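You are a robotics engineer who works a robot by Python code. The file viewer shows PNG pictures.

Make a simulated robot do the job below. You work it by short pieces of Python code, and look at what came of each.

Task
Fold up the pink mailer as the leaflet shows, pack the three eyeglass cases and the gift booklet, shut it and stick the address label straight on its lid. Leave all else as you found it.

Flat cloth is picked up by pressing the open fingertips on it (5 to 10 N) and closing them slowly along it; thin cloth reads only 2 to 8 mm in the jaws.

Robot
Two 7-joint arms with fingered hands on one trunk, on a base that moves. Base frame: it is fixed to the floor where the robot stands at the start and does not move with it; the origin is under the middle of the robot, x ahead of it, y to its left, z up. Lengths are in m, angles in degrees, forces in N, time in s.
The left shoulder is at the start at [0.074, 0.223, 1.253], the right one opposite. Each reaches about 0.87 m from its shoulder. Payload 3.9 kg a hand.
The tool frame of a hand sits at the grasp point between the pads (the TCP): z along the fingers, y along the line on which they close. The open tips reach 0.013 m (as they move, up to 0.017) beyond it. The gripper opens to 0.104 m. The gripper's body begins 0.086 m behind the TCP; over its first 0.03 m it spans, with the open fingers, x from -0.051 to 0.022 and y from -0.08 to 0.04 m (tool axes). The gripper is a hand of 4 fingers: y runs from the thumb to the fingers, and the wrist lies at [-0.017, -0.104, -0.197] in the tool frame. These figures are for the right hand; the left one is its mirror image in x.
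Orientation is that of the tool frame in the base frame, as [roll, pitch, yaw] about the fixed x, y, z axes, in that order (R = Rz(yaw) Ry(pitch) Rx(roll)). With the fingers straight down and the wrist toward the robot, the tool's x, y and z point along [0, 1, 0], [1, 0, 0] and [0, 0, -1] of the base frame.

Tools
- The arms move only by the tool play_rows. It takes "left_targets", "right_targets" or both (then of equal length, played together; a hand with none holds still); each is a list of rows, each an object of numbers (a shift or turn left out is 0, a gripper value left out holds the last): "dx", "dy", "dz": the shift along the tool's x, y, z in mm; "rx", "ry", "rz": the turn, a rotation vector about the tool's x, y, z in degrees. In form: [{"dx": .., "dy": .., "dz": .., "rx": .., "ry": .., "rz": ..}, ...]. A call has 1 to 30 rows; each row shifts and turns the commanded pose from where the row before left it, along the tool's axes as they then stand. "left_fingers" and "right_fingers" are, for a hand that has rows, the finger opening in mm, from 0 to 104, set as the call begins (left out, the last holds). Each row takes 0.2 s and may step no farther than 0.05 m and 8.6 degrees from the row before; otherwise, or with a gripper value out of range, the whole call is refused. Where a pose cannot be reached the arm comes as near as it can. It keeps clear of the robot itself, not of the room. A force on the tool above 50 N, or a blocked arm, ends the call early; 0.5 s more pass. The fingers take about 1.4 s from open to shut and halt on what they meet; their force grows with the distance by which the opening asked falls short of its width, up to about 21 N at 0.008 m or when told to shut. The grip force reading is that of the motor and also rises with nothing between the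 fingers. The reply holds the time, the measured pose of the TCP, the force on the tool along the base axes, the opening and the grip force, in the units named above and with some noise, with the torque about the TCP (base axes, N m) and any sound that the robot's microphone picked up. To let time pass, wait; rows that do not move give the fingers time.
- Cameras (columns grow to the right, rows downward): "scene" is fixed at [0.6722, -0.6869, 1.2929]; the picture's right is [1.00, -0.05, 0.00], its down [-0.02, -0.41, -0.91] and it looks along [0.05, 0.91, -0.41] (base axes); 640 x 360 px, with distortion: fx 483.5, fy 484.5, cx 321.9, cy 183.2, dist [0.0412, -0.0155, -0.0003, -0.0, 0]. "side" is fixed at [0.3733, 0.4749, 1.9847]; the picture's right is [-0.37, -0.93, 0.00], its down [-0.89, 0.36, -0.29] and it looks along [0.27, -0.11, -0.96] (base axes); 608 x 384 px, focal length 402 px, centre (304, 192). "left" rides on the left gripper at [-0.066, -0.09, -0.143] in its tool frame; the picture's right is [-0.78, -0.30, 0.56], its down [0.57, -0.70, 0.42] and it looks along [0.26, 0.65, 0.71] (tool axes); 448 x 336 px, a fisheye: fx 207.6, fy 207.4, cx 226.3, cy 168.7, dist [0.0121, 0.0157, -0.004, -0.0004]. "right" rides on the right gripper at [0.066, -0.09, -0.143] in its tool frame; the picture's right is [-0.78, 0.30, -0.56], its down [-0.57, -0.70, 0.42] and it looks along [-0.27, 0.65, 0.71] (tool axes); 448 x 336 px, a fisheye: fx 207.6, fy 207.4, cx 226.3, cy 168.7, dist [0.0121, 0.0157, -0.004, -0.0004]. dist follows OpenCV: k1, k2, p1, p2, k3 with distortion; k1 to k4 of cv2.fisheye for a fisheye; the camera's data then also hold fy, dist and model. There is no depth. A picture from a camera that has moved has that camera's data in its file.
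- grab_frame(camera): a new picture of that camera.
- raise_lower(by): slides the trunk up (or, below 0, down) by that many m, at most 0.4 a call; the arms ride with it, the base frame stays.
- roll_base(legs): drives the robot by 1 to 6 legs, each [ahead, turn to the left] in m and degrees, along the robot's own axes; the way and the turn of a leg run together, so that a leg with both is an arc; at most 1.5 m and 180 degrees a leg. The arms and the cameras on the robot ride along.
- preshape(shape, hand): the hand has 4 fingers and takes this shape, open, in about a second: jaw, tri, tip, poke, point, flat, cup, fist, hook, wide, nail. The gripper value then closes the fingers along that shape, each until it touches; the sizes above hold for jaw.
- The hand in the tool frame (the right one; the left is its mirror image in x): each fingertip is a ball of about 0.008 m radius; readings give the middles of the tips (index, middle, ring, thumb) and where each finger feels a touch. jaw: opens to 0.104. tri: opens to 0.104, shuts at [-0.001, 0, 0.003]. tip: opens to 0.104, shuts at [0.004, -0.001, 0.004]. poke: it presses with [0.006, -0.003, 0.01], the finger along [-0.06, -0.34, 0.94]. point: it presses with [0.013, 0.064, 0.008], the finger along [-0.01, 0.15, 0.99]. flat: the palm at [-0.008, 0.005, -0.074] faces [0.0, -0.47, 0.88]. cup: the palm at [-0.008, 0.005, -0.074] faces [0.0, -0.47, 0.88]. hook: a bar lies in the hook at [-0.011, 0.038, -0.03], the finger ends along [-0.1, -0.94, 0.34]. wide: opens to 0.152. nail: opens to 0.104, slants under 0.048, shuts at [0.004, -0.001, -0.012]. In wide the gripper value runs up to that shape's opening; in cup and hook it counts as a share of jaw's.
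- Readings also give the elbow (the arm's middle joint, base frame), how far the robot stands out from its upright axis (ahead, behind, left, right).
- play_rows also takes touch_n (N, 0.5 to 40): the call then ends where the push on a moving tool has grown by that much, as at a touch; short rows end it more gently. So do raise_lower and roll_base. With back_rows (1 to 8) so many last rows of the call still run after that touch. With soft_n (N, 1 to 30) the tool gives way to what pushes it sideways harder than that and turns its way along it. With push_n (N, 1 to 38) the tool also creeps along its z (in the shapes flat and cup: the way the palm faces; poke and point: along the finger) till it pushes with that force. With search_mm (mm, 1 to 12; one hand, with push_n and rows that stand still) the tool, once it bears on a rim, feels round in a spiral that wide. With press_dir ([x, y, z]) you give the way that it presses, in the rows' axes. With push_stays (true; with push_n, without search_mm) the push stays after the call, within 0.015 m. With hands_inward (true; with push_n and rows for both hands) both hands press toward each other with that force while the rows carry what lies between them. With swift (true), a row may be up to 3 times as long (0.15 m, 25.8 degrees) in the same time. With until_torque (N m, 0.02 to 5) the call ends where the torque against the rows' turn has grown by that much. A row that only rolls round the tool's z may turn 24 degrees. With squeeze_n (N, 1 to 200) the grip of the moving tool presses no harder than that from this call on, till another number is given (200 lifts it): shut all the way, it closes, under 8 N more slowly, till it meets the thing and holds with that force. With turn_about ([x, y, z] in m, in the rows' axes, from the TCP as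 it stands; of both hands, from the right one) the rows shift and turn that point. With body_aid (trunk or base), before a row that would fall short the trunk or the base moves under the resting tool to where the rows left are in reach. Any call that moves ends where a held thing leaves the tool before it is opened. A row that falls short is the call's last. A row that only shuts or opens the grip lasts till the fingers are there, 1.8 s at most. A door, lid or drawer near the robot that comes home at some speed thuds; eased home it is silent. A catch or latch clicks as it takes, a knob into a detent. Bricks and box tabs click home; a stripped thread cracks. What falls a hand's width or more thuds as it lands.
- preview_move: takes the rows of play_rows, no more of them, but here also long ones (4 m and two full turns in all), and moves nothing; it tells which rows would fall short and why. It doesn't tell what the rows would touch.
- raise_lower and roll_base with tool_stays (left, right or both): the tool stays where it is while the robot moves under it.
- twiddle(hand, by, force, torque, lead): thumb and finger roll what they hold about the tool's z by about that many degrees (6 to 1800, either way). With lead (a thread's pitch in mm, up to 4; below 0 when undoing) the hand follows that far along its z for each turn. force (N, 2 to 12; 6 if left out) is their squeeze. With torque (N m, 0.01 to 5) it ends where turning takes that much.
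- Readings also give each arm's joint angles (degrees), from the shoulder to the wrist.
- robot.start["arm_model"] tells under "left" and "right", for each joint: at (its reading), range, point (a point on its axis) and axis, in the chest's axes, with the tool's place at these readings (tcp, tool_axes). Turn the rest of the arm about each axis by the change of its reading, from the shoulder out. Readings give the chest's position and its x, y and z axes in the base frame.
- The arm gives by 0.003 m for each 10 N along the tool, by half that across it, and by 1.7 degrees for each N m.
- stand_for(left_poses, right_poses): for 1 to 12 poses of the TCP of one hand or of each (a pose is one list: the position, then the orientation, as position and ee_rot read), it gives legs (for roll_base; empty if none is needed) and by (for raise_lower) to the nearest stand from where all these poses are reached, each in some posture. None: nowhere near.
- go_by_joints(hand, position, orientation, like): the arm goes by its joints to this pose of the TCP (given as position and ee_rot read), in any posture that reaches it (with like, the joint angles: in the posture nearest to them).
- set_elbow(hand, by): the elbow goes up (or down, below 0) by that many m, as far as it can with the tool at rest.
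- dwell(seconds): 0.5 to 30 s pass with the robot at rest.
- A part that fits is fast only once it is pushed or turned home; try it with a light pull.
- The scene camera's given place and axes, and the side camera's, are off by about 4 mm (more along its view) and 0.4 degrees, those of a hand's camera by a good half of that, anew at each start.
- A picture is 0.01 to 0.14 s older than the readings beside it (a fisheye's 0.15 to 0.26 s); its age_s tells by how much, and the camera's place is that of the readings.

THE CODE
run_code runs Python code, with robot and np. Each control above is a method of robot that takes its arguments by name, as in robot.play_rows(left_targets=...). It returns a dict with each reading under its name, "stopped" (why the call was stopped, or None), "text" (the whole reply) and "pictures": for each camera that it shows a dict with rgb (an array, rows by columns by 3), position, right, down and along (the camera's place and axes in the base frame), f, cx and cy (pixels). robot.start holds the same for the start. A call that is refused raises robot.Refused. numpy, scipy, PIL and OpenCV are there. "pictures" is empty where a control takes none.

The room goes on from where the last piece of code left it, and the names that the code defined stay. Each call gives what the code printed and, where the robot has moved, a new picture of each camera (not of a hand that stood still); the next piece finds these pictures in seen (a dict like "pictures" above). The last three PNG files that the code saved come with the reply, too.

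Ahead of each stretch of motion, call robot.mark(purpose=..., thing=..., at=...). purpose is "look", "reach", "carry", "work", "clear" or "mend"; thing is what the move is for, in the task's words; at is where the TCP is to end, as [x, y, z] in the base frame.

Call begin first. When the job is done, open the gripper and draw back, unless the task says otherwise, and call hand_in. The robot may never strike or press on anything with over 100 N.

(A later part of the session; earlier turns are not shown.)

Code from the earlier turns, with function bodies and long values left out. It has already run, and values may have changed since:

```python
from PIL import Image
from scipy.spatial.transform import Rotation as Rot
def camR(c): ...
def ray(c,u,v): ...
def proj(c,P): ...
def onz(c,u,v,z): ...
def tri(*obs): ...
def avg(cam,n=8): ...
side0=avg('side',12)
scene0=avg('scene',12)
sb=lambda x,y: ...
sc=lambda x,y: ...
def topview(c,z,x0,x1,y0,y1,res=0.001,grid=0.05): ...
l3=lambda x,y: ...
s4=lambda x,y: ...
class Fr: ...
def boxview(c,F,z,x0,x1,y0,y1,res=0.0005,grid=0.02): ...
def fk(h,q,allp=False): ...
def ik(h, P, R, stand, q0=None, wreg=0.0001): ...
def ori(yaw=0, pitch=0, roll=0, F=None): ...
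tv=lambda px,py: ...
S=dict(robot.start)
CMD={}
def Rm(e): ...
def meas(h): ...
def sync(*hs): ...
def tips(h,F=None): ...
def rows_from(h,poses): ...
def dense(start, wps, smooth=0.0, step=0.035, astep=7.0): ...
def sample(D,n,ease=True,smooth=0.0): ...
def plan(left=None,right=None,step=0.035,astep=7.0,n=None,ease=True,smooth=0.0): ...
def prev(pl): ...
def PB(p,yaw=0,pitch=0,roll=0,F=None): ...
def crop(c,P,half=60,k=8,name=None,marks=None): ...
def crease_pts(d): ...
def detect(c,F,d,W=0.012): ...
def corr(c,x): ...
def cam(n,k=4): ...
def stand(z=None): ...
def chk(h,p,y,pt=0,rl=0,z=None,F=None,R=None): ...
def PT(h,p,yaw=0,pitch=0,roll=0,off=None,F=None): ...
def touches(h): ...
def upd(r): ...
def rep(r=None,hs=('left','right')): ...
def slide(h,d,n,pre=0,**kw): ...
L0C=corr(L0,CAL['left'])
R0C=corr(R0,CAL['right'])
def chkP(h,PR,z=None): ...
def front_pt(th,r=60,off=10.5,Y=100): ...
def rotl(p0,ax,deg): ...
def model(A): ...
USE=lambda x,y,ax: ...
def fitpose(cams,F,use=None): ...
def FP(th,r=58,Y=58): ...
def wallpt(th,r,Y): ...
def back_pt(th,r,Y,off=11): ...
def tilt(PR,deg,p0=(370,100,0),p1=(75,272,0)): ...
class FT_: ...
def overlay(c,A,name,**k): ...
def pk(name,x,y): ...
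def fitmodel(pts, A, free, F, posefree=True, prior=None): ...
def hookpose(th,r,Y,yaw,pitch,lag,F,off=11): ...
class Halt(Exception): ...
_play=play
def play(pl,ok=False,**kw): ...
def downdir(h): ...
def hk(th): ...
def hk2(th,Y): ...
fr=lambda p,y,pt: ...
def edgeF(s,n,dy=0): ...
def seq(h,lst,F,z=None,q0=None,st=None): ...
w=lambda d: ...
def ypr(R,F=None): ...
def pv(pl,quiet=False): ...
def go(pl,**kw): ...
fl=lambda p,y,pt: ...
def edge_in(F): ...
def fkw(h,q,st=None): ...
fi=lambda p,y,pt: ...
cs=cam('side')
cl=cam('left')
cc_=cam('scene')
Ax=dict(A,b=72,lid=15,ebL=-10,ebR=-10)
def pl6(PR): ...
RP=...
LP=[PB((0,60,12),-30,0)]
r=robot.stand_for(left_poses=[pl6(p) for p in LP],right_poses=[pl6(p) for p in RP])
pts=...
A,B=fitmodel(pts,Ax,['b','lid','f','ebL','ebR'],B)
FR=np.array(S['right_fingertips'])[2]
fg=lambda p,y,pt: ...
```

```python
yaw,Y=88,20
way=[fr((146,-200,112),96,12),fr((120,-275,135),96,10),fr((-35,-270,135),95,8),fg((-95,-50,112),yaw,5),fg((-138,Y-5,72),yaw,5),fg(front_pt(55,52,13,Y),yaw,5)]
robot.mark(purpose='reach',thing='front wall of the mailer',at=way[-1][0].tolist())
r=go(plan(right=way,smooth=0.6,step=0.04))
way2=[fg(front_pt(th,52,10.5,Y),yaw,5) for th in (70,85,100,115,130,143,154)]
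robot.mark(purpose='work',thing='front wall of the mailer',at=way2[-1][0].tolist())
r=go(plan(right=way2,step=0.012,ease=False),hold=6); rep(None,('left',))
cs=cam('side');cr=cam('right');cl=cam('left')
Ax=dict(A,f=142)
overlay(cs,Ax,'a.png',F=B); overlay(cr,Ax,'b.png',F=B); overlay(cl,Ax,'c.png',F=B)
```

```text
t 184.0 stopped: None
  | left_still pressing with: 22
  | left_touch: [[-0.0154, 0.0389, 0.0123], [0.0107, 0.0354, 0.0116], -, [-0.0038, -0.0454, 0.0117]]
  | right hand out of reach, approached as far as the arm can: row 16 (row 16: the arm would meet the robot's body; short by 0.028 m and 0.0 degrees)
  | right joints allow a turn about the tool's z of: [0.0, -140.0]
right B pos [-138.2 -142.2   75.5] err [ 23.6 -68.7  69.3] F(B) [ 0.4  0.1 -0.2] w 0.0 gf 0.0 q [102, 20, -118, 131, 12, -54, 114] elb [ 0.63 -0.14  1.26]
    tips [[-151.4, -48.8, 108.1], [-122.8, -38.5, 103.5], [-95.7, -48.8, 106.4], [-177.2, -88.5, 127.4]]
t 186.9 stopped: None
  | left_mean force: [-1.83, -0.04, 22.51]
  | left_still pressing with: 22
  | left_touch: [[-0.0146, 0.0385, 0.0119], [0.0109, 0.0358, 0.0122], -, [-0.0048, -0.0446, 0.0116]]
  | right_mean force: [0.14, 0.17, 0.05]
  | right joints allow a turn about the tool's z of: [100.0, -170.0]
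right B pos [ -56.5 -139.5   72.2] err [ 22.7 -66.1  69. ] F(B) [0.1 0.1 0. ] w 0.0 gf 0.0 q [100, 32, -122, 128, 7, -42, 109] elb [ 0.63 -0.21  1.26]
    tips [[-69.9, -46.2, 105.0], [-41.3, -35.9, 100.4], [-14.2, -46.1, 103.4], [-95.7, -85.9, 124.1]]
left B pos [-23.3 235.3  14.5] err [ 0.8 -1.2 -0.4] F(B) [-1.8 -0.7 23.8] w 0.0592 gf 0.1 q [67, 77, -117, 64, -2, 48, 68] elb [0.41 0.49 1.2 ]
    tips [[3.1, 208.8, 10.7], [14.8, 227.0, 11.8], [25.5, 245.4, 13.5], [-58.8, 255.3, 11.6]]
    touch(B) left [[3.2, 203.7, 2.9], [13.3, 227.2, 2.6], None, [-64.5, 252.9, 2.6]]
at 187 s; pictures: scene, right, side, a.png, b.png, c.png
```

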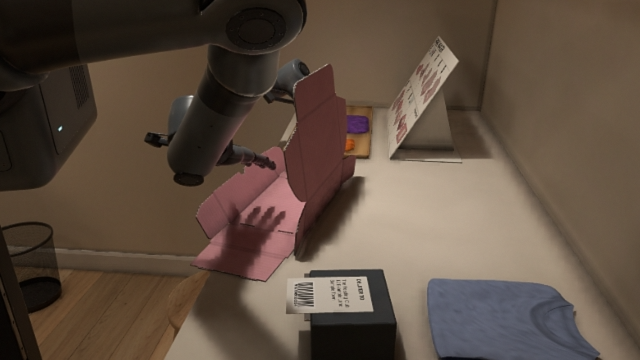

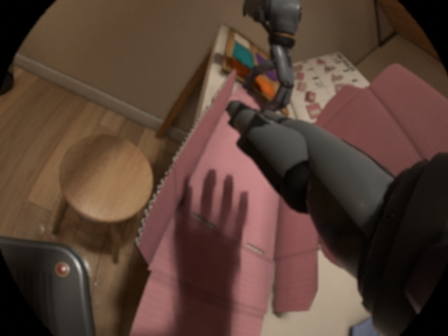

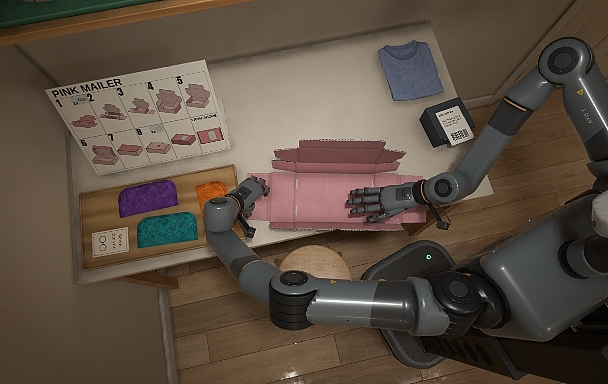

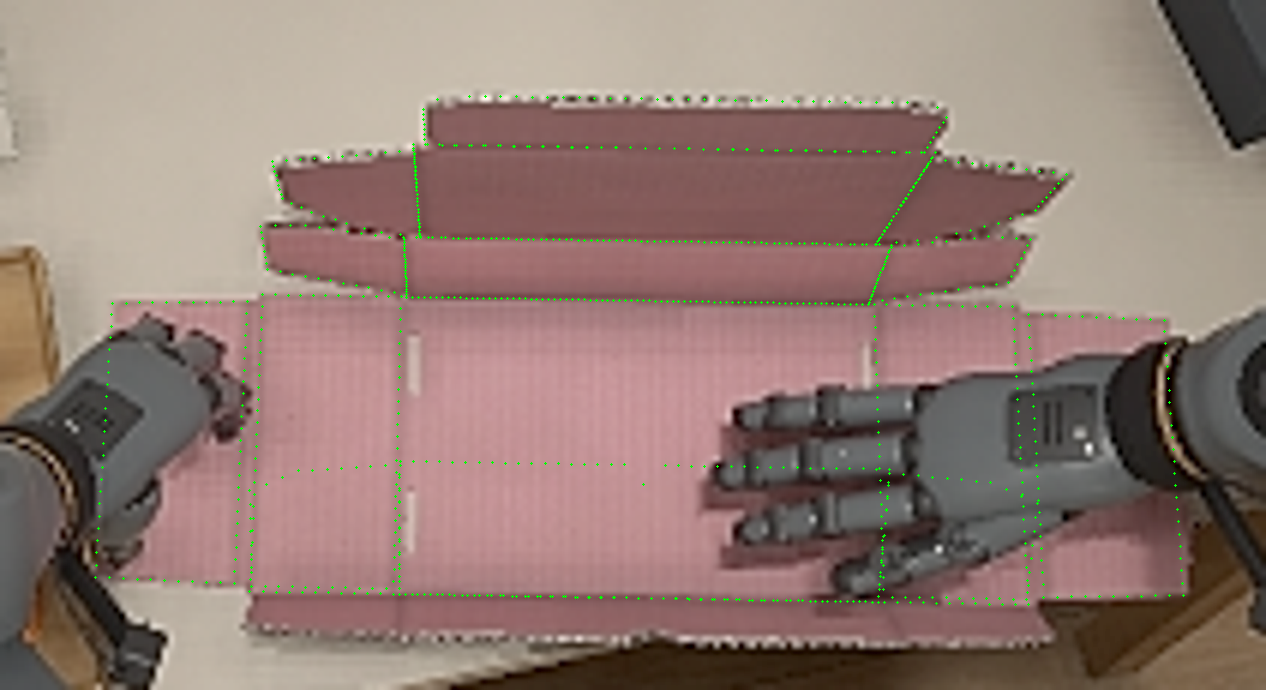

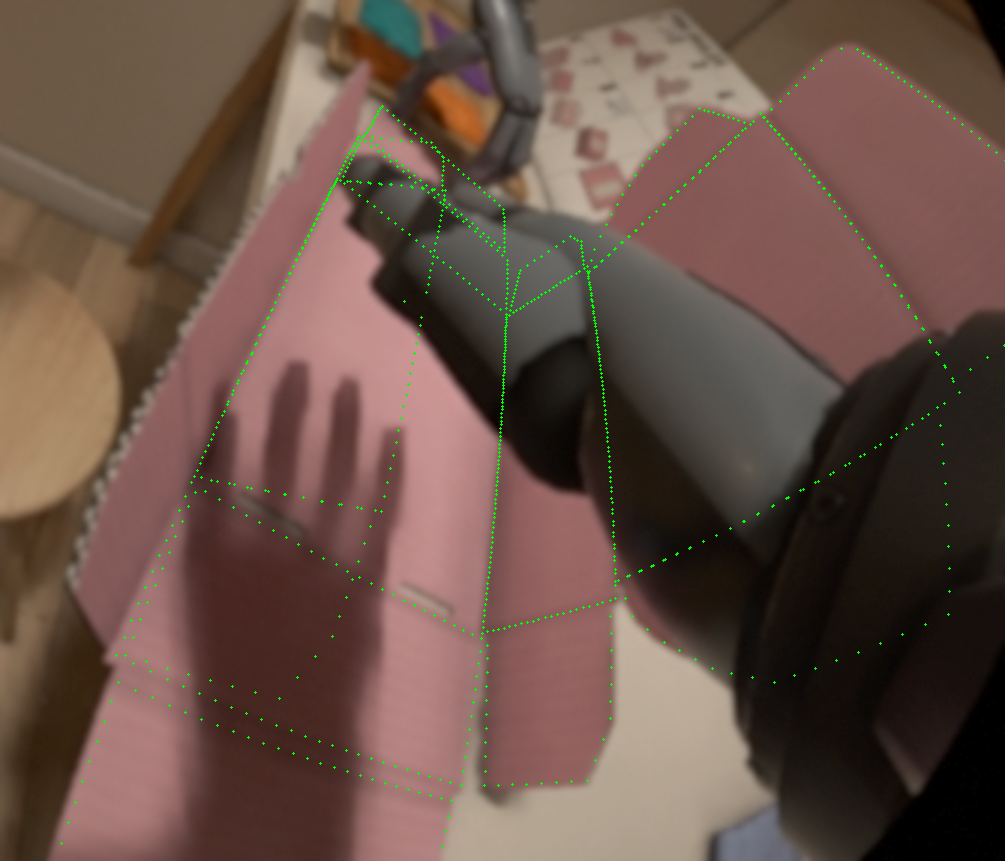

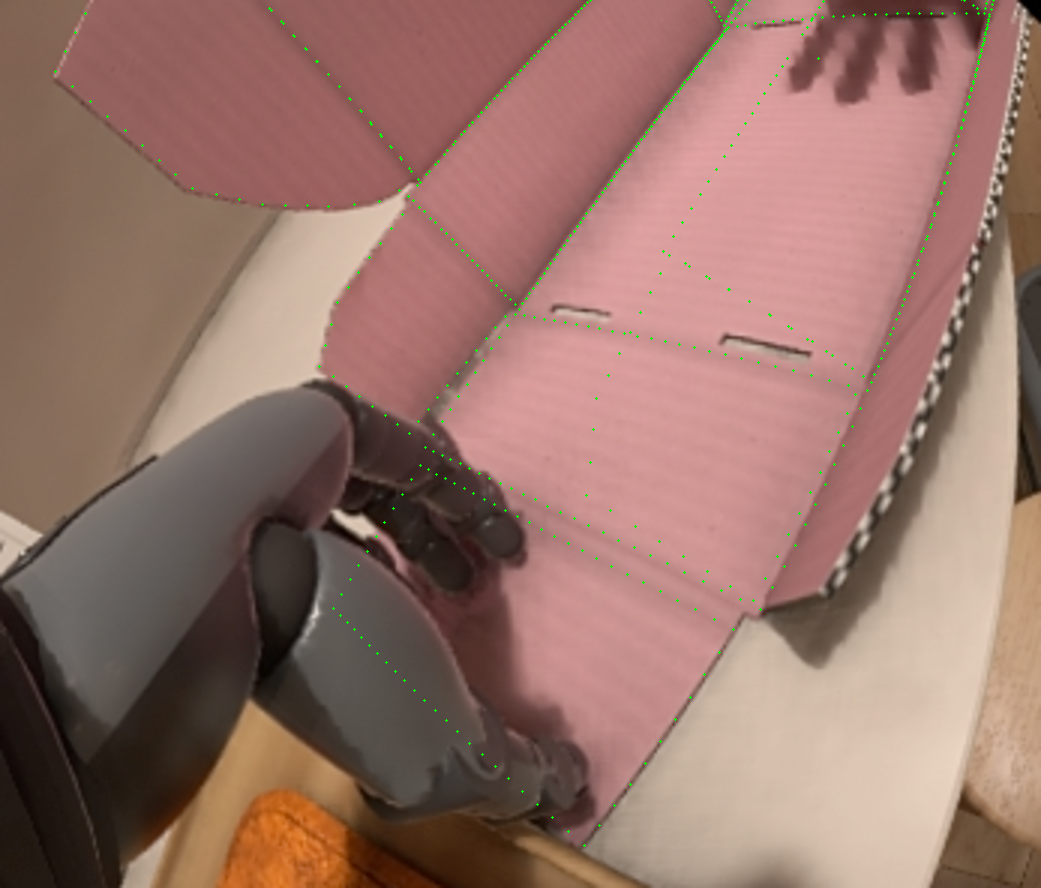

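```python
sync('right')
def play(pl,ok=False,**kw):
    r=_play(pl,**kw)
    short='out of reach' in r['text']
    if short: sync(*pl.keys())
    if short or (r['stopped'] and not ok and 'touch_n' not in kw):
        if not kw.get('show',True): rep(r)
        raise Halt(r['stopped'] or 'short')
    return r
def WP(p,yaw,pt=0,rl=0): return (np.array(p,float),ori(yaw,pt,rl))
for stB in [(0.055,0.50,-14.5,1.12),(0.035,0.42,-14.5,1.12),(0.035,0.42,-14.5,1.05)]:
    print(stB)
    seq('right',[((-200,0,30),20,0),((100,-195,45),12,0),((20,-95,45),12,0),((-95,-175,45),12,0),((-85,-310,-45),45,30),((-10,-260,110),70,10),((0,-120,50),80,0),((0,-40,12),45,0),WP((0.67,-0.13,0.88),-20,80)],B,st=stB)
    seq('left',[((-22,235,12),-30,0),((0,60,12),-30,0),((70,195,45),-12,10),((-30,120,50),-70,0),WP((0.755,0.605,0.82),80),WP((0.745,0.765,0.82),-12),WP((0.86,0.79,0.82),-12,10),WP((0.77,0.93,0.81),0,0)],B,st=stB)
```

```text
(0.055, 0.5, -14.5, 1.12)
r [-200.   -0.   30.] q [  3.  10. -40. 130.  -9. -94.  29.] 0.0 0.0 elb [0.1  0.23 0.83]
r [ 100. -195.   45.] q [ 37.  26.  -9.  80.  25. -75.  12.] 0.0 0.0 elb [0.24 0.12 0.93]
r [ 20. -95.  45.] q [ 29.  18. -17.  99.  13. -84.  24.] 0.0 0.0 elb [0.22 0.16 0.89]
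r [ -95. -175.   45.] q [  6.  23. -10. 127.  15. -90.  20.] 0.0 0.0 elb [0.1  0.15 0.86]
r [ -85. -310.  -45.] q [ -3.  13.  31. 105.  72. -76. -62.] 0.0 0.0 elb [0.06 0.19 0.84]
r [ -10. -260.  110.] q [  29.   33.   16.   92.   70. -102.  -48.] 0.0 0.0 elb [0.19 0.08 0.93]
r [   0. -120.   50.] q [ 36.  24.  -4.  87.  59. -97. -47.] 0.0 0.0 elb [0.24 0.13 0.93]
r [  0. -40.  12.] q [ 28.  10. -12.  94.  27. -82. -12.] 0.0 0.0 elb [0.22 0.2  0.88]
r [ 166. -360.   80.] q [24. 28. -6. 55. 31. 38. -1.] 0.0 0.0 elb [0.18 0.11 0.9 ]
l [-22. 235.  12.] q [ 31.  19. -12.  91.  37. -79. -14.] 0.0 0.0 elb [0.37 0.72 0.9 ]
l [ 0. 60. 12.] q [ 38.   4. -25.  82.  23. -75.   0.] 0.0 0.0 elb [0.38 0.63 0.91]
l [ 70. 195.  45.] q [ 40.  11. -15.  77.  19. -64.   6.] 0.0 0.0 elb [0.4  0.66 0.92]
l [-30. 120.  50.] q [ 44.  13. -15.  82.  55. -91. -42.] 0.0 0.0 elb [0.41 0.67 0.94]
l [-40. 351.  19.] q [  46.    8.  -11.   60.  -18. -113.  102.] 0.0 0.0 elb [0.41 0.64 0.94]
l [-111.  495.   19.] q [ 15.  32.   8.  98.  30. -78.   4.] 0.0 0.0 elb [0.32 0.82 0.89]
l [-15. 562.  19.] q [ 30.  35.   6.  70.  34. -58.  -6.] 0.0 0.0 elb [0.39 0.8  0.94]
l [-152.  656.   10.] q [ 18.  41.  17.  77.  35. -70.  -2.] 0.0 0.0 elb [0.34 0.85 0.93]
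(0.035, 0.42, -14.5, 1.12)
r [-200.   -0.   30.] q [  9.   1. -49. 120. -16. -95.  35.] 0.0 0.0 elb [0.11 0.19 0.84]
r [ 100. -195.   45.] q [ 38.  19. -14.  81.  17. -77.  19.] 0.0 0.0 elb [0.24 0.07 0.92]
r [ 20. -95.  45.] q [ 32.  11. -24.  94.   6. -85.  30.] 0.0 0.0 elb [0.22 0.12 0.89]
r [ -95. -175.   45.] q [ 10.  16. -22. 125.   4. -93.  27.] 0.0 0.0 elb [0.11 0.1  0.85]
r [ -85. -310.  -45.] q [ -9.   9.  19. 115.  65. -67. -55.] 0.0 0.0 elb [0.01 0.14 0.84]
r [ -10. -260.  110.] q [ 28.  28.   9. 101.  67. -97. -39.] 0.0 0.0 elb [0.18 0.02 0.91]
r [   0. -120.   50.] q [ 38.  19. -12.  89.  56. -92. -40.] 0.0 0.0 elb [0.24 0.07 0.92]
r [  0. -40.  12.] q [ 32.   6. -21.  90.  22. -79.  -3.] 0.0 0.0 elb [0.22 0.14 0.89]
r [ 166. -360.   80.] q [ 20.  17.  -0.  67.  26.  31. -10.] 0.0 0.0 elb [0.16 0.08 0.87]
l [-22. 235.  12.] q [ 29.  24.  -5.  89.  43. -81. -23.] 0.0 0.0 elb [0.35 0.67 0.91]
l [ 0. 60. 12.] q [ 33.  10. -19.  89.  28. -78.  -7.] 0.0 0.0 elb [0.35 0.59 0.9 ]
l [ 70. 195.  45.] q [ 37.  17.  -8.  79.  26. -65.  -3.] 0.0 0.0 elb [0.38 0.62 0.92]
l [-30. 120.  50.] q [ 40.  19.  -9.  84.  59. -96. -48.] 0.0 0.0 elb [0.39 0.62 0.93]
l [-40. 351.  19.] q [  43.   19.  -13.   62.  -10. -110.   99.] 0.0 0.0 elb [0.4  0.61 0.94]
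l [-111.  495.   19.] q [ 17.  40.  12.  87.  39. -74.  -4.] 0.0 0.0 elb [0.31 0.77 0.92]
l [-15. 562.  19.] q [ 38.  41.   8.  51.  45. -54. -20.] 0.0 0.0 elb [0.39 0.73 0.98]
l [-152.  656.   10.] q [ 27.  50.  15.  54.  44. -64. -15.] 0.0 0.0 elb [0.35 0.79 0.98]
(0.035, 0.42, -14.5, 1.05)
r [-200.   -0.   30.] q [  17.   -4.  -46.  123.  -14. -108.   33.] 0.0 0.0 elb [0.16 0.2  0.78]
r [ 100. -195.   45.] q [ 44.  17.  -9.  84.  17. -86.  16.] 0.0 0.0 elb [0.26 0.08 0.87]
r [ 20. -95.  45.] q [ 39.   9. -19.  97.   7. -95.  28.] 0.0 0.0 elb [0.25 0.12 0.84]
r [ -95. -175.   45.] q [  19.   12.  -17.  128.    5. -106.   24.] 0.0 0.0 elb [0.16 0.11 0.79]
r [ -85. -310.  -45.] q [ -3.   3.  24. 124.  59. -79. -48.] 0.0 0.0 elb [0.05 0.16 0.76]
r [ -10. -260.  110.] q [  36.   24.   15.  102.   64. -108.  -35.] 0.0 0.0 elb [0.22 0.04 0.86]
r [   0. -120.   50.] q [  44.   16.   -6.   91.   54. -102.  -37.] 0.0 0.0 elb [0.26 0.08 0.87]
r [  0. -40.  12.] q [ 37.   5. -17.  94.  22. -88.  -2.] 0.0 0.0 elb [0.25 0.14 0.84]
r [ 166. -360.   80.] q [ 19.  15.   5.  79.  24.  18. -12.] 0.0 0.0 elb [0.16 0.09 0.8 ]
l [-22. 235.  12.] q [ 34.  25.  -2.  93.  44. -89. -19.] 0.0 0.0 elb [0.37 0.67 0.85]
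l [ 0. 60. 12.] q [ 39.  12. -17.  93.  30. -86.  -4.] 0.0 0.0 elb [0.37 0.59 0.85]
l [ 70. 195.  45.] q [ 42.  19.  -7.  83.  28. -74.  -1.] 0.0 0.0 elb [0.4  0.62 0.87]
l [-30. 120.  50.] q [  46.   20.   -6.   86.   61. -103.  -43.] 0.0 0.0 elb [0.41 0.62 0.89]
l [-40. 351.  19.] q [  49.   11.    3.   63.  -28. -113.   86.] 0.0 0.0 elb [0.41 0.57 0.89]
l [-111.  495.   19.] q [ 28.  30.  25.  88.  26. -90. -13.] 0.0 0.0 elb [0.35 0.71 0.85]
l [-15. 562.  19.] q [ 44.  37.  22.  55.  31. -67. -23.] 0.0 0.0 elb [0.41 0.71 0.92]
l [-152.  656.   10.] q [ 36.  45.  30.  57.  30. -77. -20.] 0.0 0.0 elb [0.38 0.76 0.92]
at 187 s; pictures: none, as the robot has not moved
```

```python
sync('left'); P0,R0_=CMD['left']
tgt=PB((-110,110,170),-30,0)
robot.mark(purpose='clear',thing='left side panel of the mailer',at=tgt[0].tolist())
pl=plan(left=[(P0+[0,0,0.05],R0_),PB((-45,205,130),-30,0),tgt],smooth=0.6)
r=go(pl,lf=70); sync('left')
print(S['stands out'])
```

```text
t 189.2 stopped: None
  | left joints allow a turn about the tool's z of: [300.0, -40.0]
left B pos [-112.5  112.   155.5] err [ -2.5   2.  -14.5] F(B) [0.5 0.5 0.1] w 0.0694 gf 0.1 q [86, 118, -116, 110, -37, 47, 95] elb [0.23 0.49 1.29]
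    tips [[-81.7, 81.2, 151.3], [-69.7, 100.4, 151.1], [-59.3, 118.6, 154.6], [-149.9, 134.2, 153.5]]
[0.488, 0.243, 0.576, 0.329]
at 189 s; pictures: scene, left, side
```

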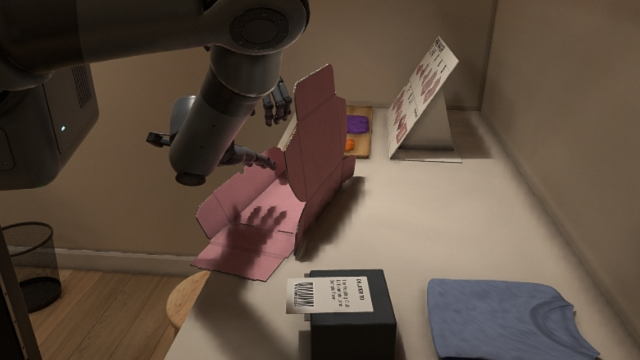

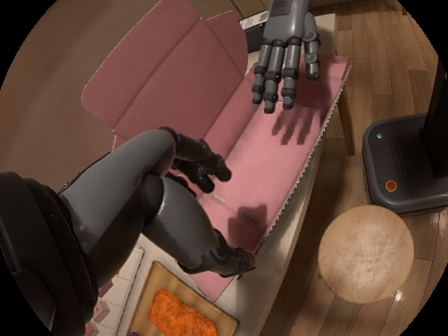

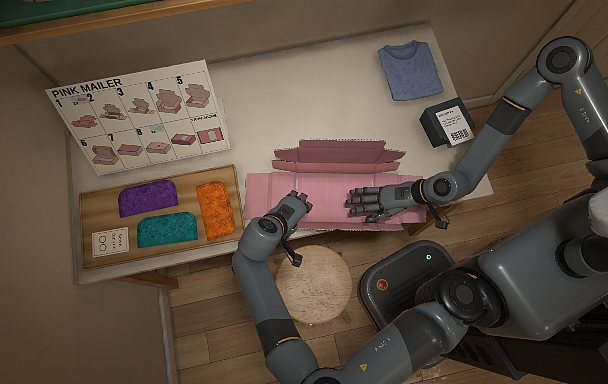

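```python
robot.mark(purpose='reach',thing='mailer (drive to the stand behind the stool)',at=[0.45,0.5,0.95])
r=upd(robot.roll_base(legs=[[-0.22,0],[-0.12,-95],[-0.48,0],[0,73]])); sync(); rep(r); print(S['robot x, y, heading'],S['stands out'],S['chest position'])
```

```text
t 200.7 stopped: None
left B pos [-439.7  376.1  156.4] err [0. 0. 0.] F(B) [-0.2  0.4  0.9] w 0.0694 gf 0.2 q [85, 117, -115, 110, -37, 47, 95] elb [0.08 0.99 1.29]
    tips [[-422.3, 336.2, 152.2], [-404.1, 349.7, 151.9], [-387.7, 362.9, 155.4], [-466.4, 410.4, 154.5]]
right B pos [-477.8  122.5   70.5] err [0. 0. 0.] F(B) [-0.6  1.4 -0.5] w 0.0 gf 0.2 q [100, 32, -122, 128, 7, -42, 109] elb [0.21 0.19 1.26]
    tips [[-456.3, 214.2, 103.3], [-425.9, 213.5, 98.6], [-404.4, 194.1, 101.6], [-494.7, 186.6, 122.5]]
[-0.0956, 0.5233, -13.9] [0.488, 0.243, 0.576, 0.329] [-0.0969, 0.5231, 1.1948]
at 201 s; pictures: scene, right, left, side
```

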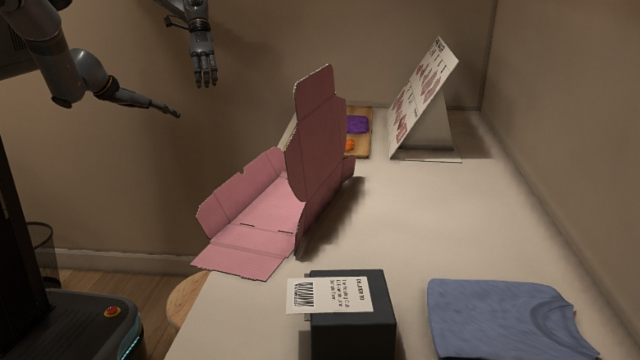

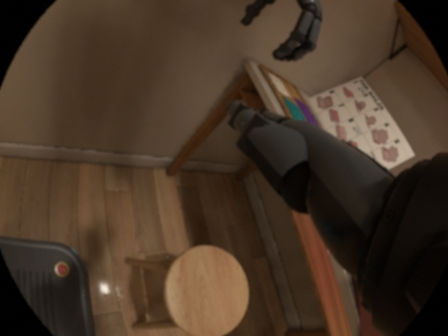

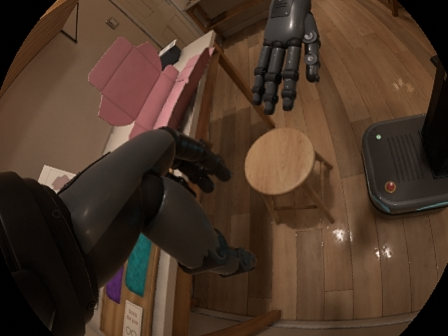

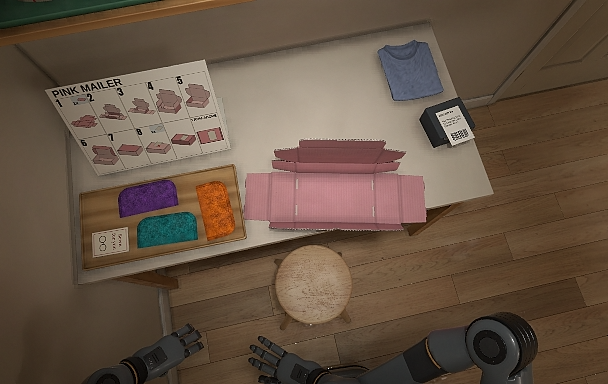

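```python
cs=cam('side')
hd=np.radians(S['robot x, y, heading'][2]); fw=np.array([np.cos(hd),np.sin(hd),0])
ADV=0.15
RT=fg((-175,-30,95),35,5); RT=(RT[0]-ADV*fw,RT[1])
LT=PB((-110,255,170),-30,0); LT=(LT[0]-ADV*fw,LT[1])
Q={}
for h,T,qq in (('right',RT,[10,15,-30,110,10,-80,10]),('left',LT,[15,25,-10,110,35,-85,-10])):
    q1,e,ea,pts=ik(h,*T,stand(None),np.array(qq,float)); Q[h]=q1; print(h,T[0].round(3),q1.round(),e)
    q0=np.array(S[h+'_joint angles'])
    for s in np.linspace(0,1,7): print('   ',fkw(h,q0+(q1-q0)*s)[0].round(2))
T=np.vstack([tips('left'),tips('right')])
crop(cs,T.mean(0),half=90,k=6,name='a.png',marks=T)
print('stool feet',[onz(cs,u,v,0).round(3) for u,v in [(283,329),(350,321.5)]])
```

```text
right [0.237 0.36  0.865] [-32.  -2. -39. 142. -13. -74. -10.] 4.775877655570797e-05
    [0.26 0.56 0.87]
    [0.18 0.65 0.89]
    [0.15 0.71 0.96]
    [0.19 0.7  1.03]
    [0.26 0.63 1.04]
    [0.3  0.5  0.98]
    [0.24 0.36 0.86]
left [0.508 0.58  0.97 ] [ 23.  26.  -5. 115.  44. -94.  -9.] 9.757911592496459e-07
    [0.4  0.78 0.96]
    [0.51 0.65 1.01]
    [0.57 0.53 1.07]
    [0.6  0.48 1.12]
    [0.61 0.49 1.11]
    [0.58 0.53 1.05]
    [0.51 0.58 0.97]
stool feet [array([0.344, 0.595, 0.   ]), array([0.259, 0.291, 0.   ])]
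at 201 s; pictures: a.png
```

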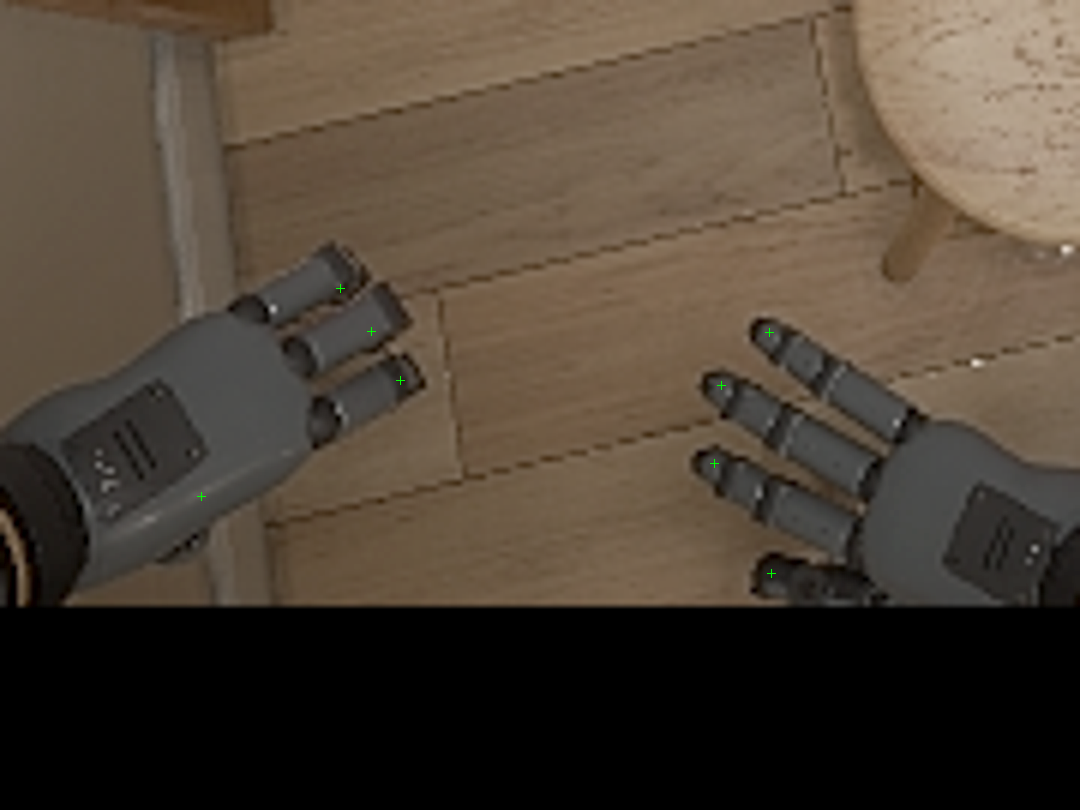

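```python
ADV=0.14
RT=fg((-165,-10,95),80,5); RT=(RT[0]-ADV*fw,RT[1])
LT=PB((-110,255,150),-30,0); LT=(LT[0]-ADV*fw,LT[1])
for h,T,qq,th in (('right',RT,[10,20,-10,110,50,-90,-40],'front wall of the mailer'),('left',LT,[15,25,-10,110,35,-85,-10],'left side panel of the mailer')):
    q1,e,ea,pts=ik(h,*T,stand(None),np.array(qq,float)); print(h,q1.round(),e)
    robot.mark(purpose='reach',thing=th,at=T[0].tolist())
    r=upd(robot.go_by_joints(hand=h,position=T[0].tolist(),orientation=pl6(T)[3:],like=q1.tolist())); CMD[h]=T; rep(r,(h,))
    if r['stopped']: raise Halt('x')
```

```text
right [ -4.  19. -10. 131.  52. -91. -39.] 2.0108980827642043e-06
t 205.1 stopped: None
right B pos [-357.7 -117.    63.6] err [ 0.6  1.1 -0.4] F(B) [0.4 0.5 0.1] w 0.0 gf 0.0 q [-4, 22, -10, 132, 53, -90, -38] elb [-0.1   0.19  0.92]
    tips [[-358.2, -22.8, 96.5], [-328.4, -16.5, 92.0], [-303.0, -30.3, 95.0], [-389.2, -58.6, 115.6]]
left [ 23.  25.  -6. 112.  43. -91. -11.] 7.361365130541371e-07
t 208.6 stopped: None
left B pos [-249.   233.4  149.9] err [-0.6 -0.2 -0.1] F(B) [0.1 0.9 0.1] w 0.0695 gf 0.0 q [23, 30, -9, 112, 46, -88, -8] elb [0.2  0.82 0.97]
    tips [[-217.1, 202.4, 146.0], [-206.1, 222.0, 145.9], [-195.8, 240.3, 149.5], [-286.5, 255.4, 147.5]]
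at 209 s; pictures: scene, right, left, side
```

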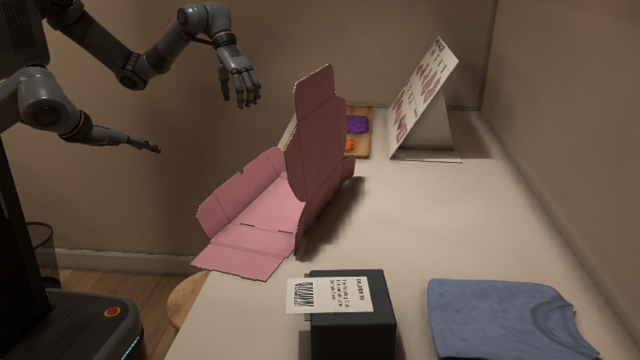

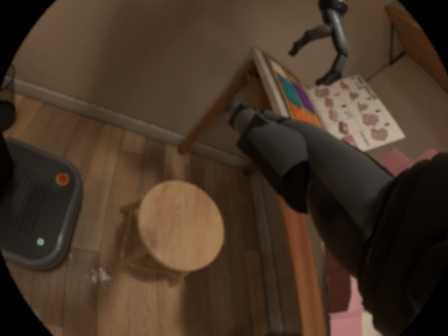

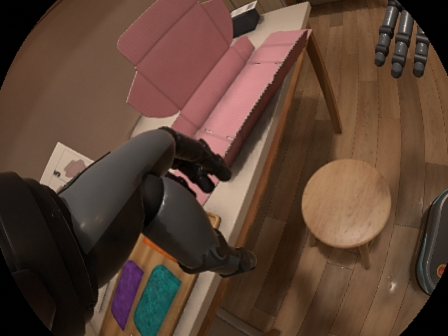

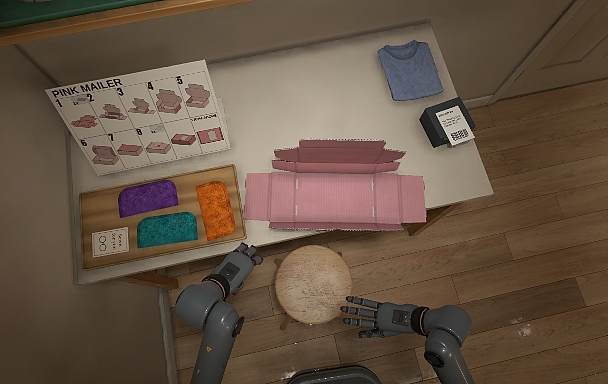

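```python
cs=cam('side')
for z in (0.05,0.15,0.25): 
    p=onz(cs,335,365,z); print(z,p.round(3),(p-np.r_[S['robot x, y, heading'][:2],0])@fw)
robot.mark(purpose='reach',thing='mailer',at=(CMD['right'][0]+ADV*fw).tolist())
r=upd(robot.roll_base(legs=[[ADV,0]])); sync(); rep(r); print(S['robot x, y, heading'],S['chest position'])
```

```text
0.05 [0.117 0.431 0.05 ] 0.2288924958418877
0.15 [0.131 0.434 0.15 ] 0.24114261726912778
0.25 [0.144 0.436 0.25 ] 0.25339273869636786
t 210.5 stopped: None
left B pos [-110.   256.4  149.9] err [0. 0. 0.] F(B) [ 0.3 -0.1 -0.1] w 0.0695 gf 0.0 q [23, 30, -9, 112, 46, -88, -8] elb [0.34 0.78 0.97]
    tips [[-78.0, 225.4, 146.1], [-67.1, 245.1, 145.9], [-56.8, 263.4, 149.5], [-147.5, 278.3, 147.4]]
right B pos [-218.2  -94.6   65. ] err [0. 0. 0.] F(B) [-0.8 -0.7  0.4] w 0.0 gf 0.1 q [-4, 21, -10, 132, 53, -90, -38] elb [0.04 0.15 0.92]
    tips [[-218.8, -0.3, 97.6], [-189.1, 6.1, 93.0], [-163.7, -7.7, 96.0], [-249.7, -36.1, 116.9]]
[0.0435, 0.4916, -13.6] [0.0412, 0.4893, 1.1943]
at 211 s; pictures: scene, right, left, side
```

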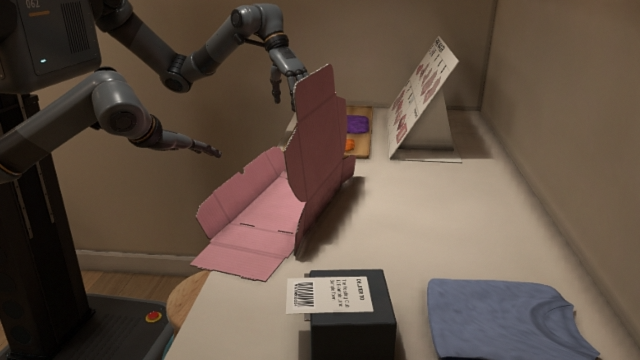

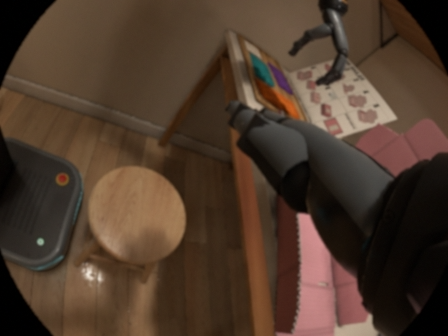

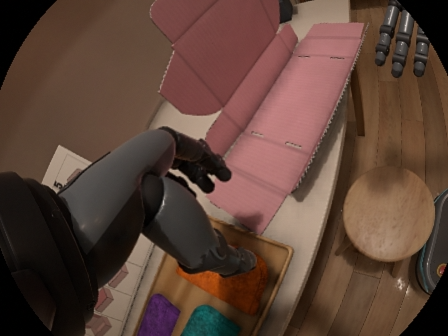

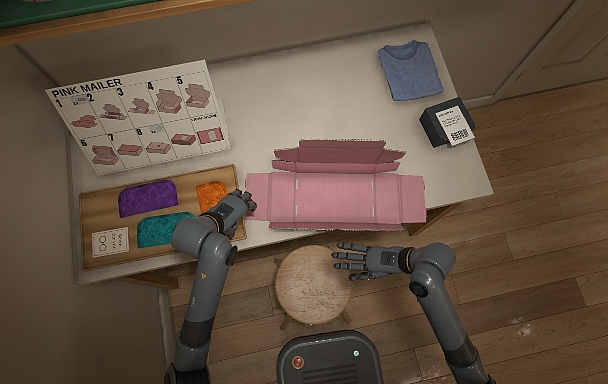

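```python
yaw,Y=84,15
robot.mark(purpose='reach',thing='left side panel and front wall of the mailer',at=PB((-22,235,16),-30,0)[0].tolist())
pl=plan(left=[PB((-30,237,60),-30,0),PB((-22,235,16),-30,0)],right=[fg((-142,Y-5,62),yaw,5),fg(front_pt(54,52,13,Y),yaw,5)],smooth=0.6,step=0.03)
r=go(pl,lf=60)
robot.mark(purpose='work',thing='left side panel of the mailer (hold down)',at=PB((-22,235,14),-30,0)[0].tolist())
r=play({'left':[CMD['left']]*4},push_n=20,push_stays=True)
way2=[fg(front_pt(th,52,10.5,Y),yaw,5) for th in (70,85,100,115,130,143,154)]
robot.mark(purpose='work',thing='front wall of the mailer',at=way2[-1][0].tolist())
r=go(plan(right=way2,step=0.012,ease=False),hold=6); rep(None,('left',))
cs=cam('side');cr=cam('right');cl=cam('left')
Ax=dict(A,f=142)
overlay(cs,Ax,'a.png',F=B); overlay(cr,Ax,'b.png',F=B); overlay(cl,Ax,'c.png',F=B)
```

```text
t 212.3 stopped: None
  | left joints allow a turn about the tool's z of: [60.0, -140.0]
  | right joints allow a turn about the tool's z of: [70.0, -180.0]
left B pos [-20.2 235.1  15.3] err [ 1.8  0.1 -0.7] F(B) [-0.5 -0.2 -0.4] w 0.0602 gf 0.1 q [31, 22, -19, 80, 42, -66, -17] elb [0.36 0.73 0.98]
    tips [[7.6, 207.0, 11.5], [17.4, 225.4, 11.4], [29.2, 245.2, 16.1], [-54.4, 254.4, 12.4]]
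right B pos [-168.   -75.5    4.9] err [ 0.8 -0.2 -0.5] F(B) [0.7 0.6 0.2] w 0.0 gf 0.1 q [4, 20, -14, 114, 54, -83, -47] elb [0.08 0.15 0.93]
    tips [[-174.4, 18.6, 37.4], [-145.2, 26.8, 32.7], [-118.9, 14.6, 35.7], [-203.0, -19.0, 56.7]]
t 213.6 stopped: None
  | left_mean force: [-0.09, 0.06, 14.41]
  | left_still pressing with: 20
  | left_touch: [[-0.0146, 0.04, 0.0131], [0.0087, 0.0368, 0.0127], -, [-0.0039, -0.045, 0.0112]]
  | right_mean force: [-0.07, 0.12, 0.13]
  | left joints allow a turn about the tool's z of: [50.0, -130.0]
left B pos [-20.1 234.6  15.8] err [0. 0. 0.] F(B) [ 1.2  0.2 18.8] w 0.06 gf 0.2 q [31, 22, -19, 80, 42, -65, -17] elb [0.36 0.72 0.98]
    tips [[6.8, 207.1, 12.3], [17.2, 225.3, 12.0], [29.4, 244.6, 17.0], [-55.1, 254.5, 12.7]]
    touch(B) left [[7.4, 202.0, 2.9], [16.3, 223.8, 3.4], None, [-60.9, 253.7, 4.3]]
t 216.9 stopped: None
  | left_mean force: [2.26, 0.72, 19.61]
  | left_still pressing with: 20
  | left_touch: [[-0.0144, 0.0395, 0.0123], [0.0088, 0.0372, 0.0117], -, [-0.0062, -0.043, 0.0124]]
  | right_mean force: [-2.83, 0.37, 2.61]
  | right_touch: [-, -, [-0.0419, 0.0973, -0.0215], -]
  | right joints allow a turn about the tool's z of: [90.0, -150.0]
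right B pos [-86.7 -76.4   6.5] err [-1.2 -1.1  3.3] F(B) [-2.6  0.4  3. ] w 0.0 gf 0.1 q [18, 20, -11, 96, 58, -82, -53] elb [0.16 0.14 0.95]
    tips [[-94.1, 17.2, 40.2], [-64.9, 25.7, 36.1], [-38.8, 14.1, 41.5], [-122.8, -20.9, 58.6]]
    touch(B) right [None, None, [-35.7, 13.5, 38.2], None]
left B pos [-20.7 234.3  14.5] err [-0.6 -0.3 -1.3] F(B) [ 1.7  1.6 20.2] w 0.0589 gf 0.5 q [31, 22, -19, 79, 41, -65, -17] elb [0.36 0.72 0.98]
    tips [[7.0, 207.1, 10.3], [18.1, 224.0, 9.7], [28.7, 244.6, 15.7], [-55.1, 252.2, 12.3]]
    touch(B) left [[6.6, 202.3, 2.4], [16.1, 223.6, 3.1], None, [-61.0, 250.2, 1.8]]
at 217 s; pictures: scene, right, left, side, a.png, b.png, c.png
```

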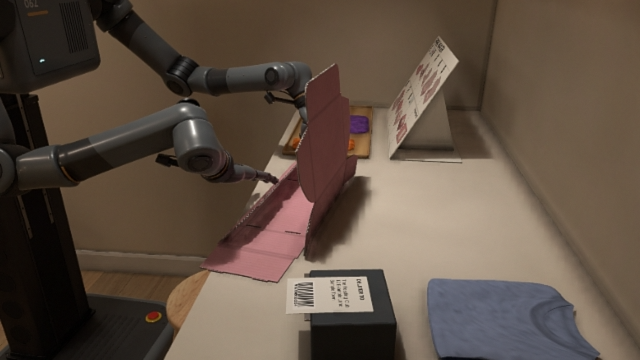

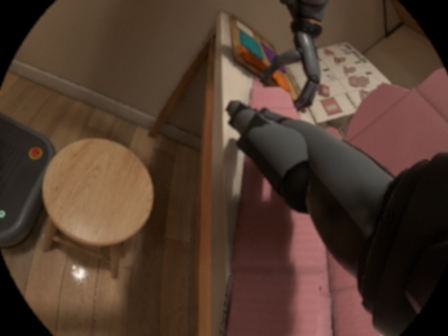

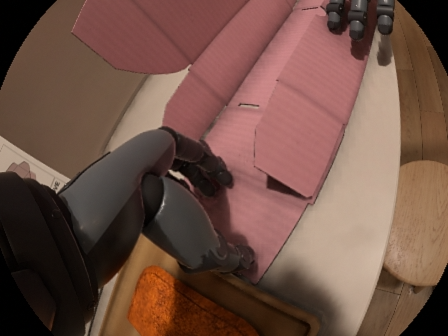

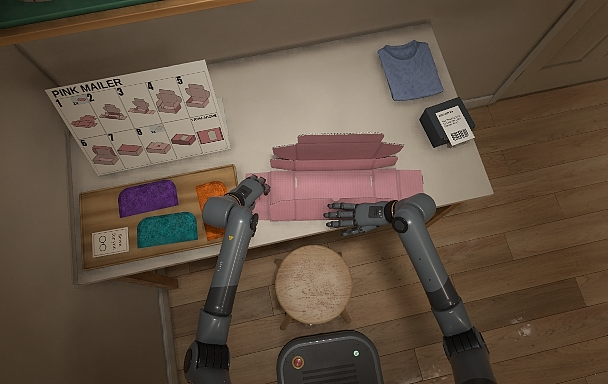

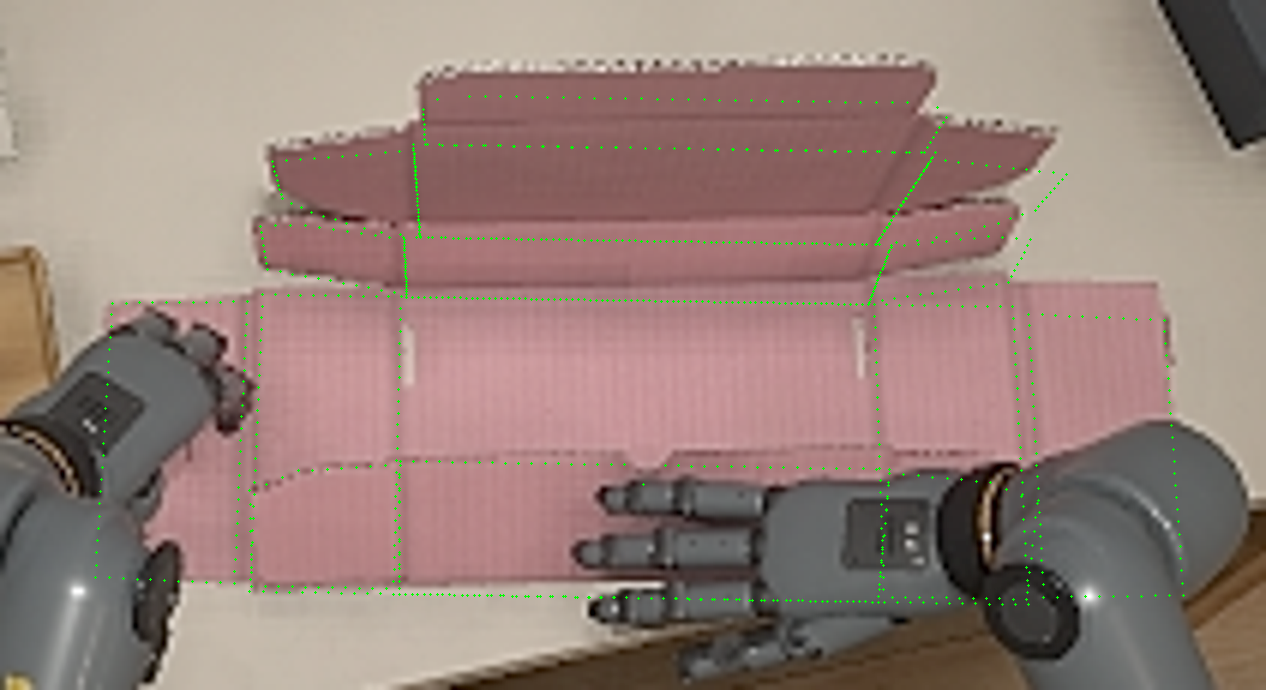

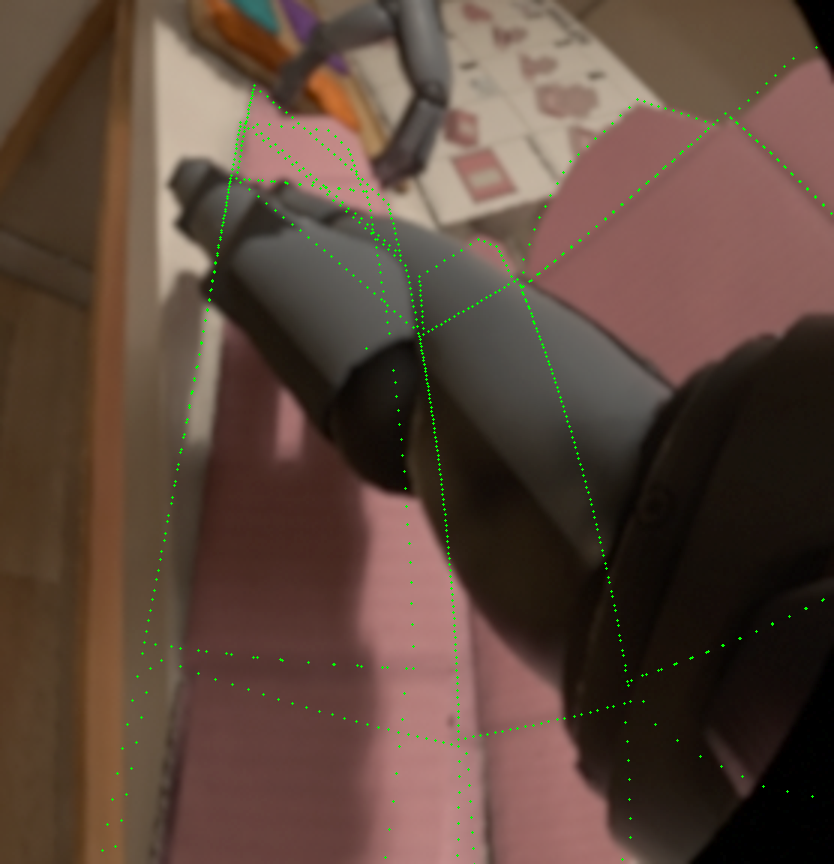

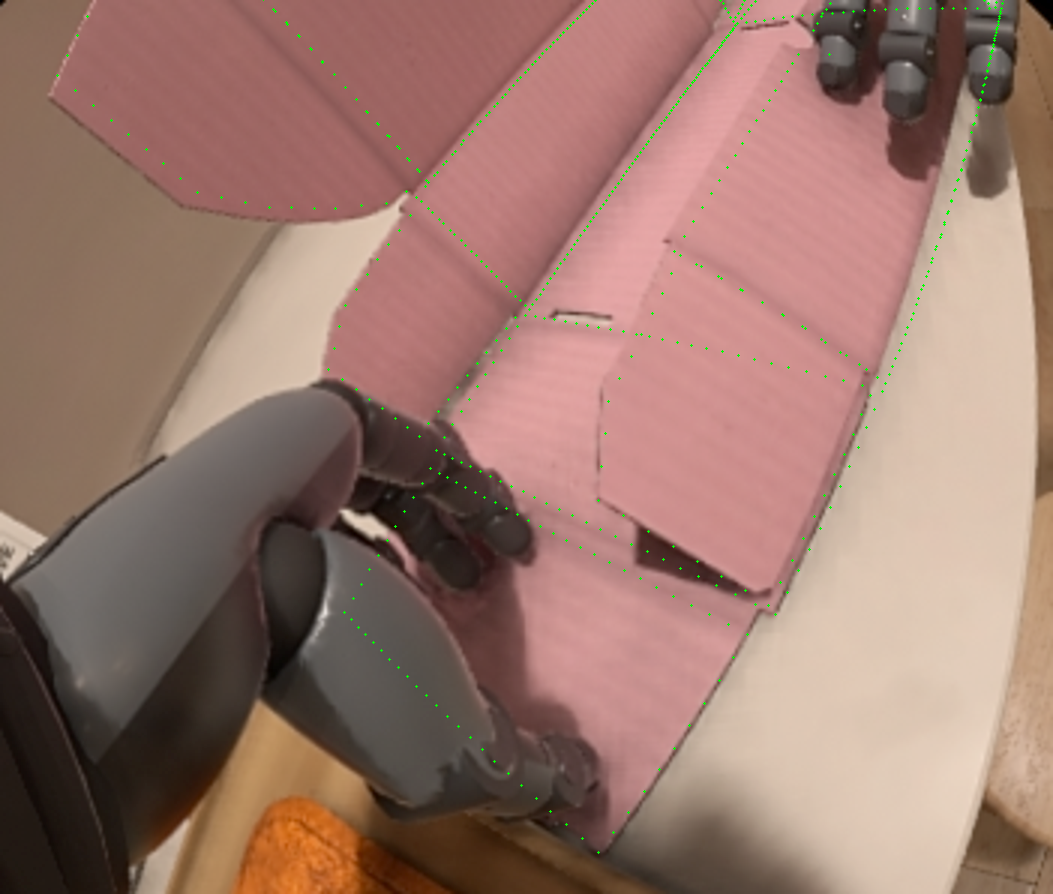

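```python
pts=[('iR',2,pk('a.png',1158,284)),('iL',2,pk('a.png',108,302)),
     ('dR',5,pk('a.png',1057,131)),('dL',5,pk('a.png',268,148)),('lid',2,pk('a.png',410,124)),('b',2,pk('a.png',402,222)),('b',3,pk('a.png',882,214)),
     ('ebL',1,pk('a.png',260,264)),('ebL',2,pk('a.png',254,216)),('ebR',1,pk('a.png',1003,250)),('ebR',2,pk('a.png',1020,206)),('f',2,pk('a.png',398,460)),('f',6,pk('a.png',888,449)),
     ('dL',5,pk('c.png',52,96)),('efL',1,pk('c.png',768,594)),('efL',2,pk('c.png',598,497)),('f',2,pk('c.png',667,241)),('b',1,pk('c.png',520,315)),('iL',3,pk('c.png',606,850))]
A2,B=fitmodel(pts,Ax,['b','lid','f','ebL','ebR','efL'],B)
xe=edge_in(B); print([ (Y,round(xe(Y))) for Y in (-273,-195,-123,0,123,273)])
r=slide('right',(-2,0,-18),3,hold=8); rep(None,('left',))
cl=cam('left'); overlay(cl,dict(A2,f=142),'c.png',F=B)
```

```text
pose [  0.6642   0.2634 -20.6772] {'f': 137.9, 'b': 82.0, 'lid': 13.6, 'ebL': -11.4, 'ebR': -10.4, 'efL': 0.2} res [0.5 0.6 0.3 0.6 0.2 0.2 0.4 0.4 0.6 0.2 0.9 0.1 0.1 0.2 0.2 0.1 0.1 0.1
 0.7 0.6 0.1 0.3 0.4 0.4 0.4 0.  0.3 1.4 0.2 0.5 0.2 1.  0.2 0.2 0.2 0.
 0.2 0.1]
[(-273, -48), (-195, -65), (-123, -80), (0, -106), (123, -131), (273, -163)]
t 219.5 stopped: None
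  | left_mean force: [2.2, 0.07, 18.64]
  | left_still pressing with: 20
  | left_touch: [[-0.0139, 0.0414, 0.0116], [0.0089, 0.0372, 0.012], -, [-0.0044, -0.0438, 0.0117]]
  | right_mean force: [-2.41, -0.21, 11.82]
  | right_touch: [-, -, [-0.0419, 0.0971, -0.0212], -]
  | right joints allow a turn about the tool's z of: [80.0, -150.0]
right B pos [-98.8 -70.9  -4.2] err [-0.3  1.6 10.6] F(B) [-1.4  1.8 12.3] w 0.0 gf 0.0 q [16, 19, -11, 95, 59, -80, -56] elb [0.15 0.15 0.94]
    tips [[-104.4, 21.9, 32.0], [-74.8, 29.6, 28.8], [-48.9, 16.0, 33.9], [-134.6, -15.8, 48.6]]
    touch(B) right [None, None, [-46.1, 16.3, 31.0], None]
left B pos [-20.4 234.8  16. ] err [-0.4 -0.   0.2] F(B) [ 2.   0.6 18.5] w 0.0589 gf 0.8 q [31, 22, -20, 79, 41, -65, -17] elb [0.36 0.73 0.98]
    tips [[6.2, 206.5, 11.7], [18.0, 223.0, 11.2], [29.3, 243.3, 17.1], [-53.3, 254.6, 14.3]]
    touch(B) left [[7.6, 201.2, 4.5], [16.0, 222.8, 4.3], None, [-59.9, 254.1, 4.0]]
at 220 s; pictures: scene, right, side, c.png
```

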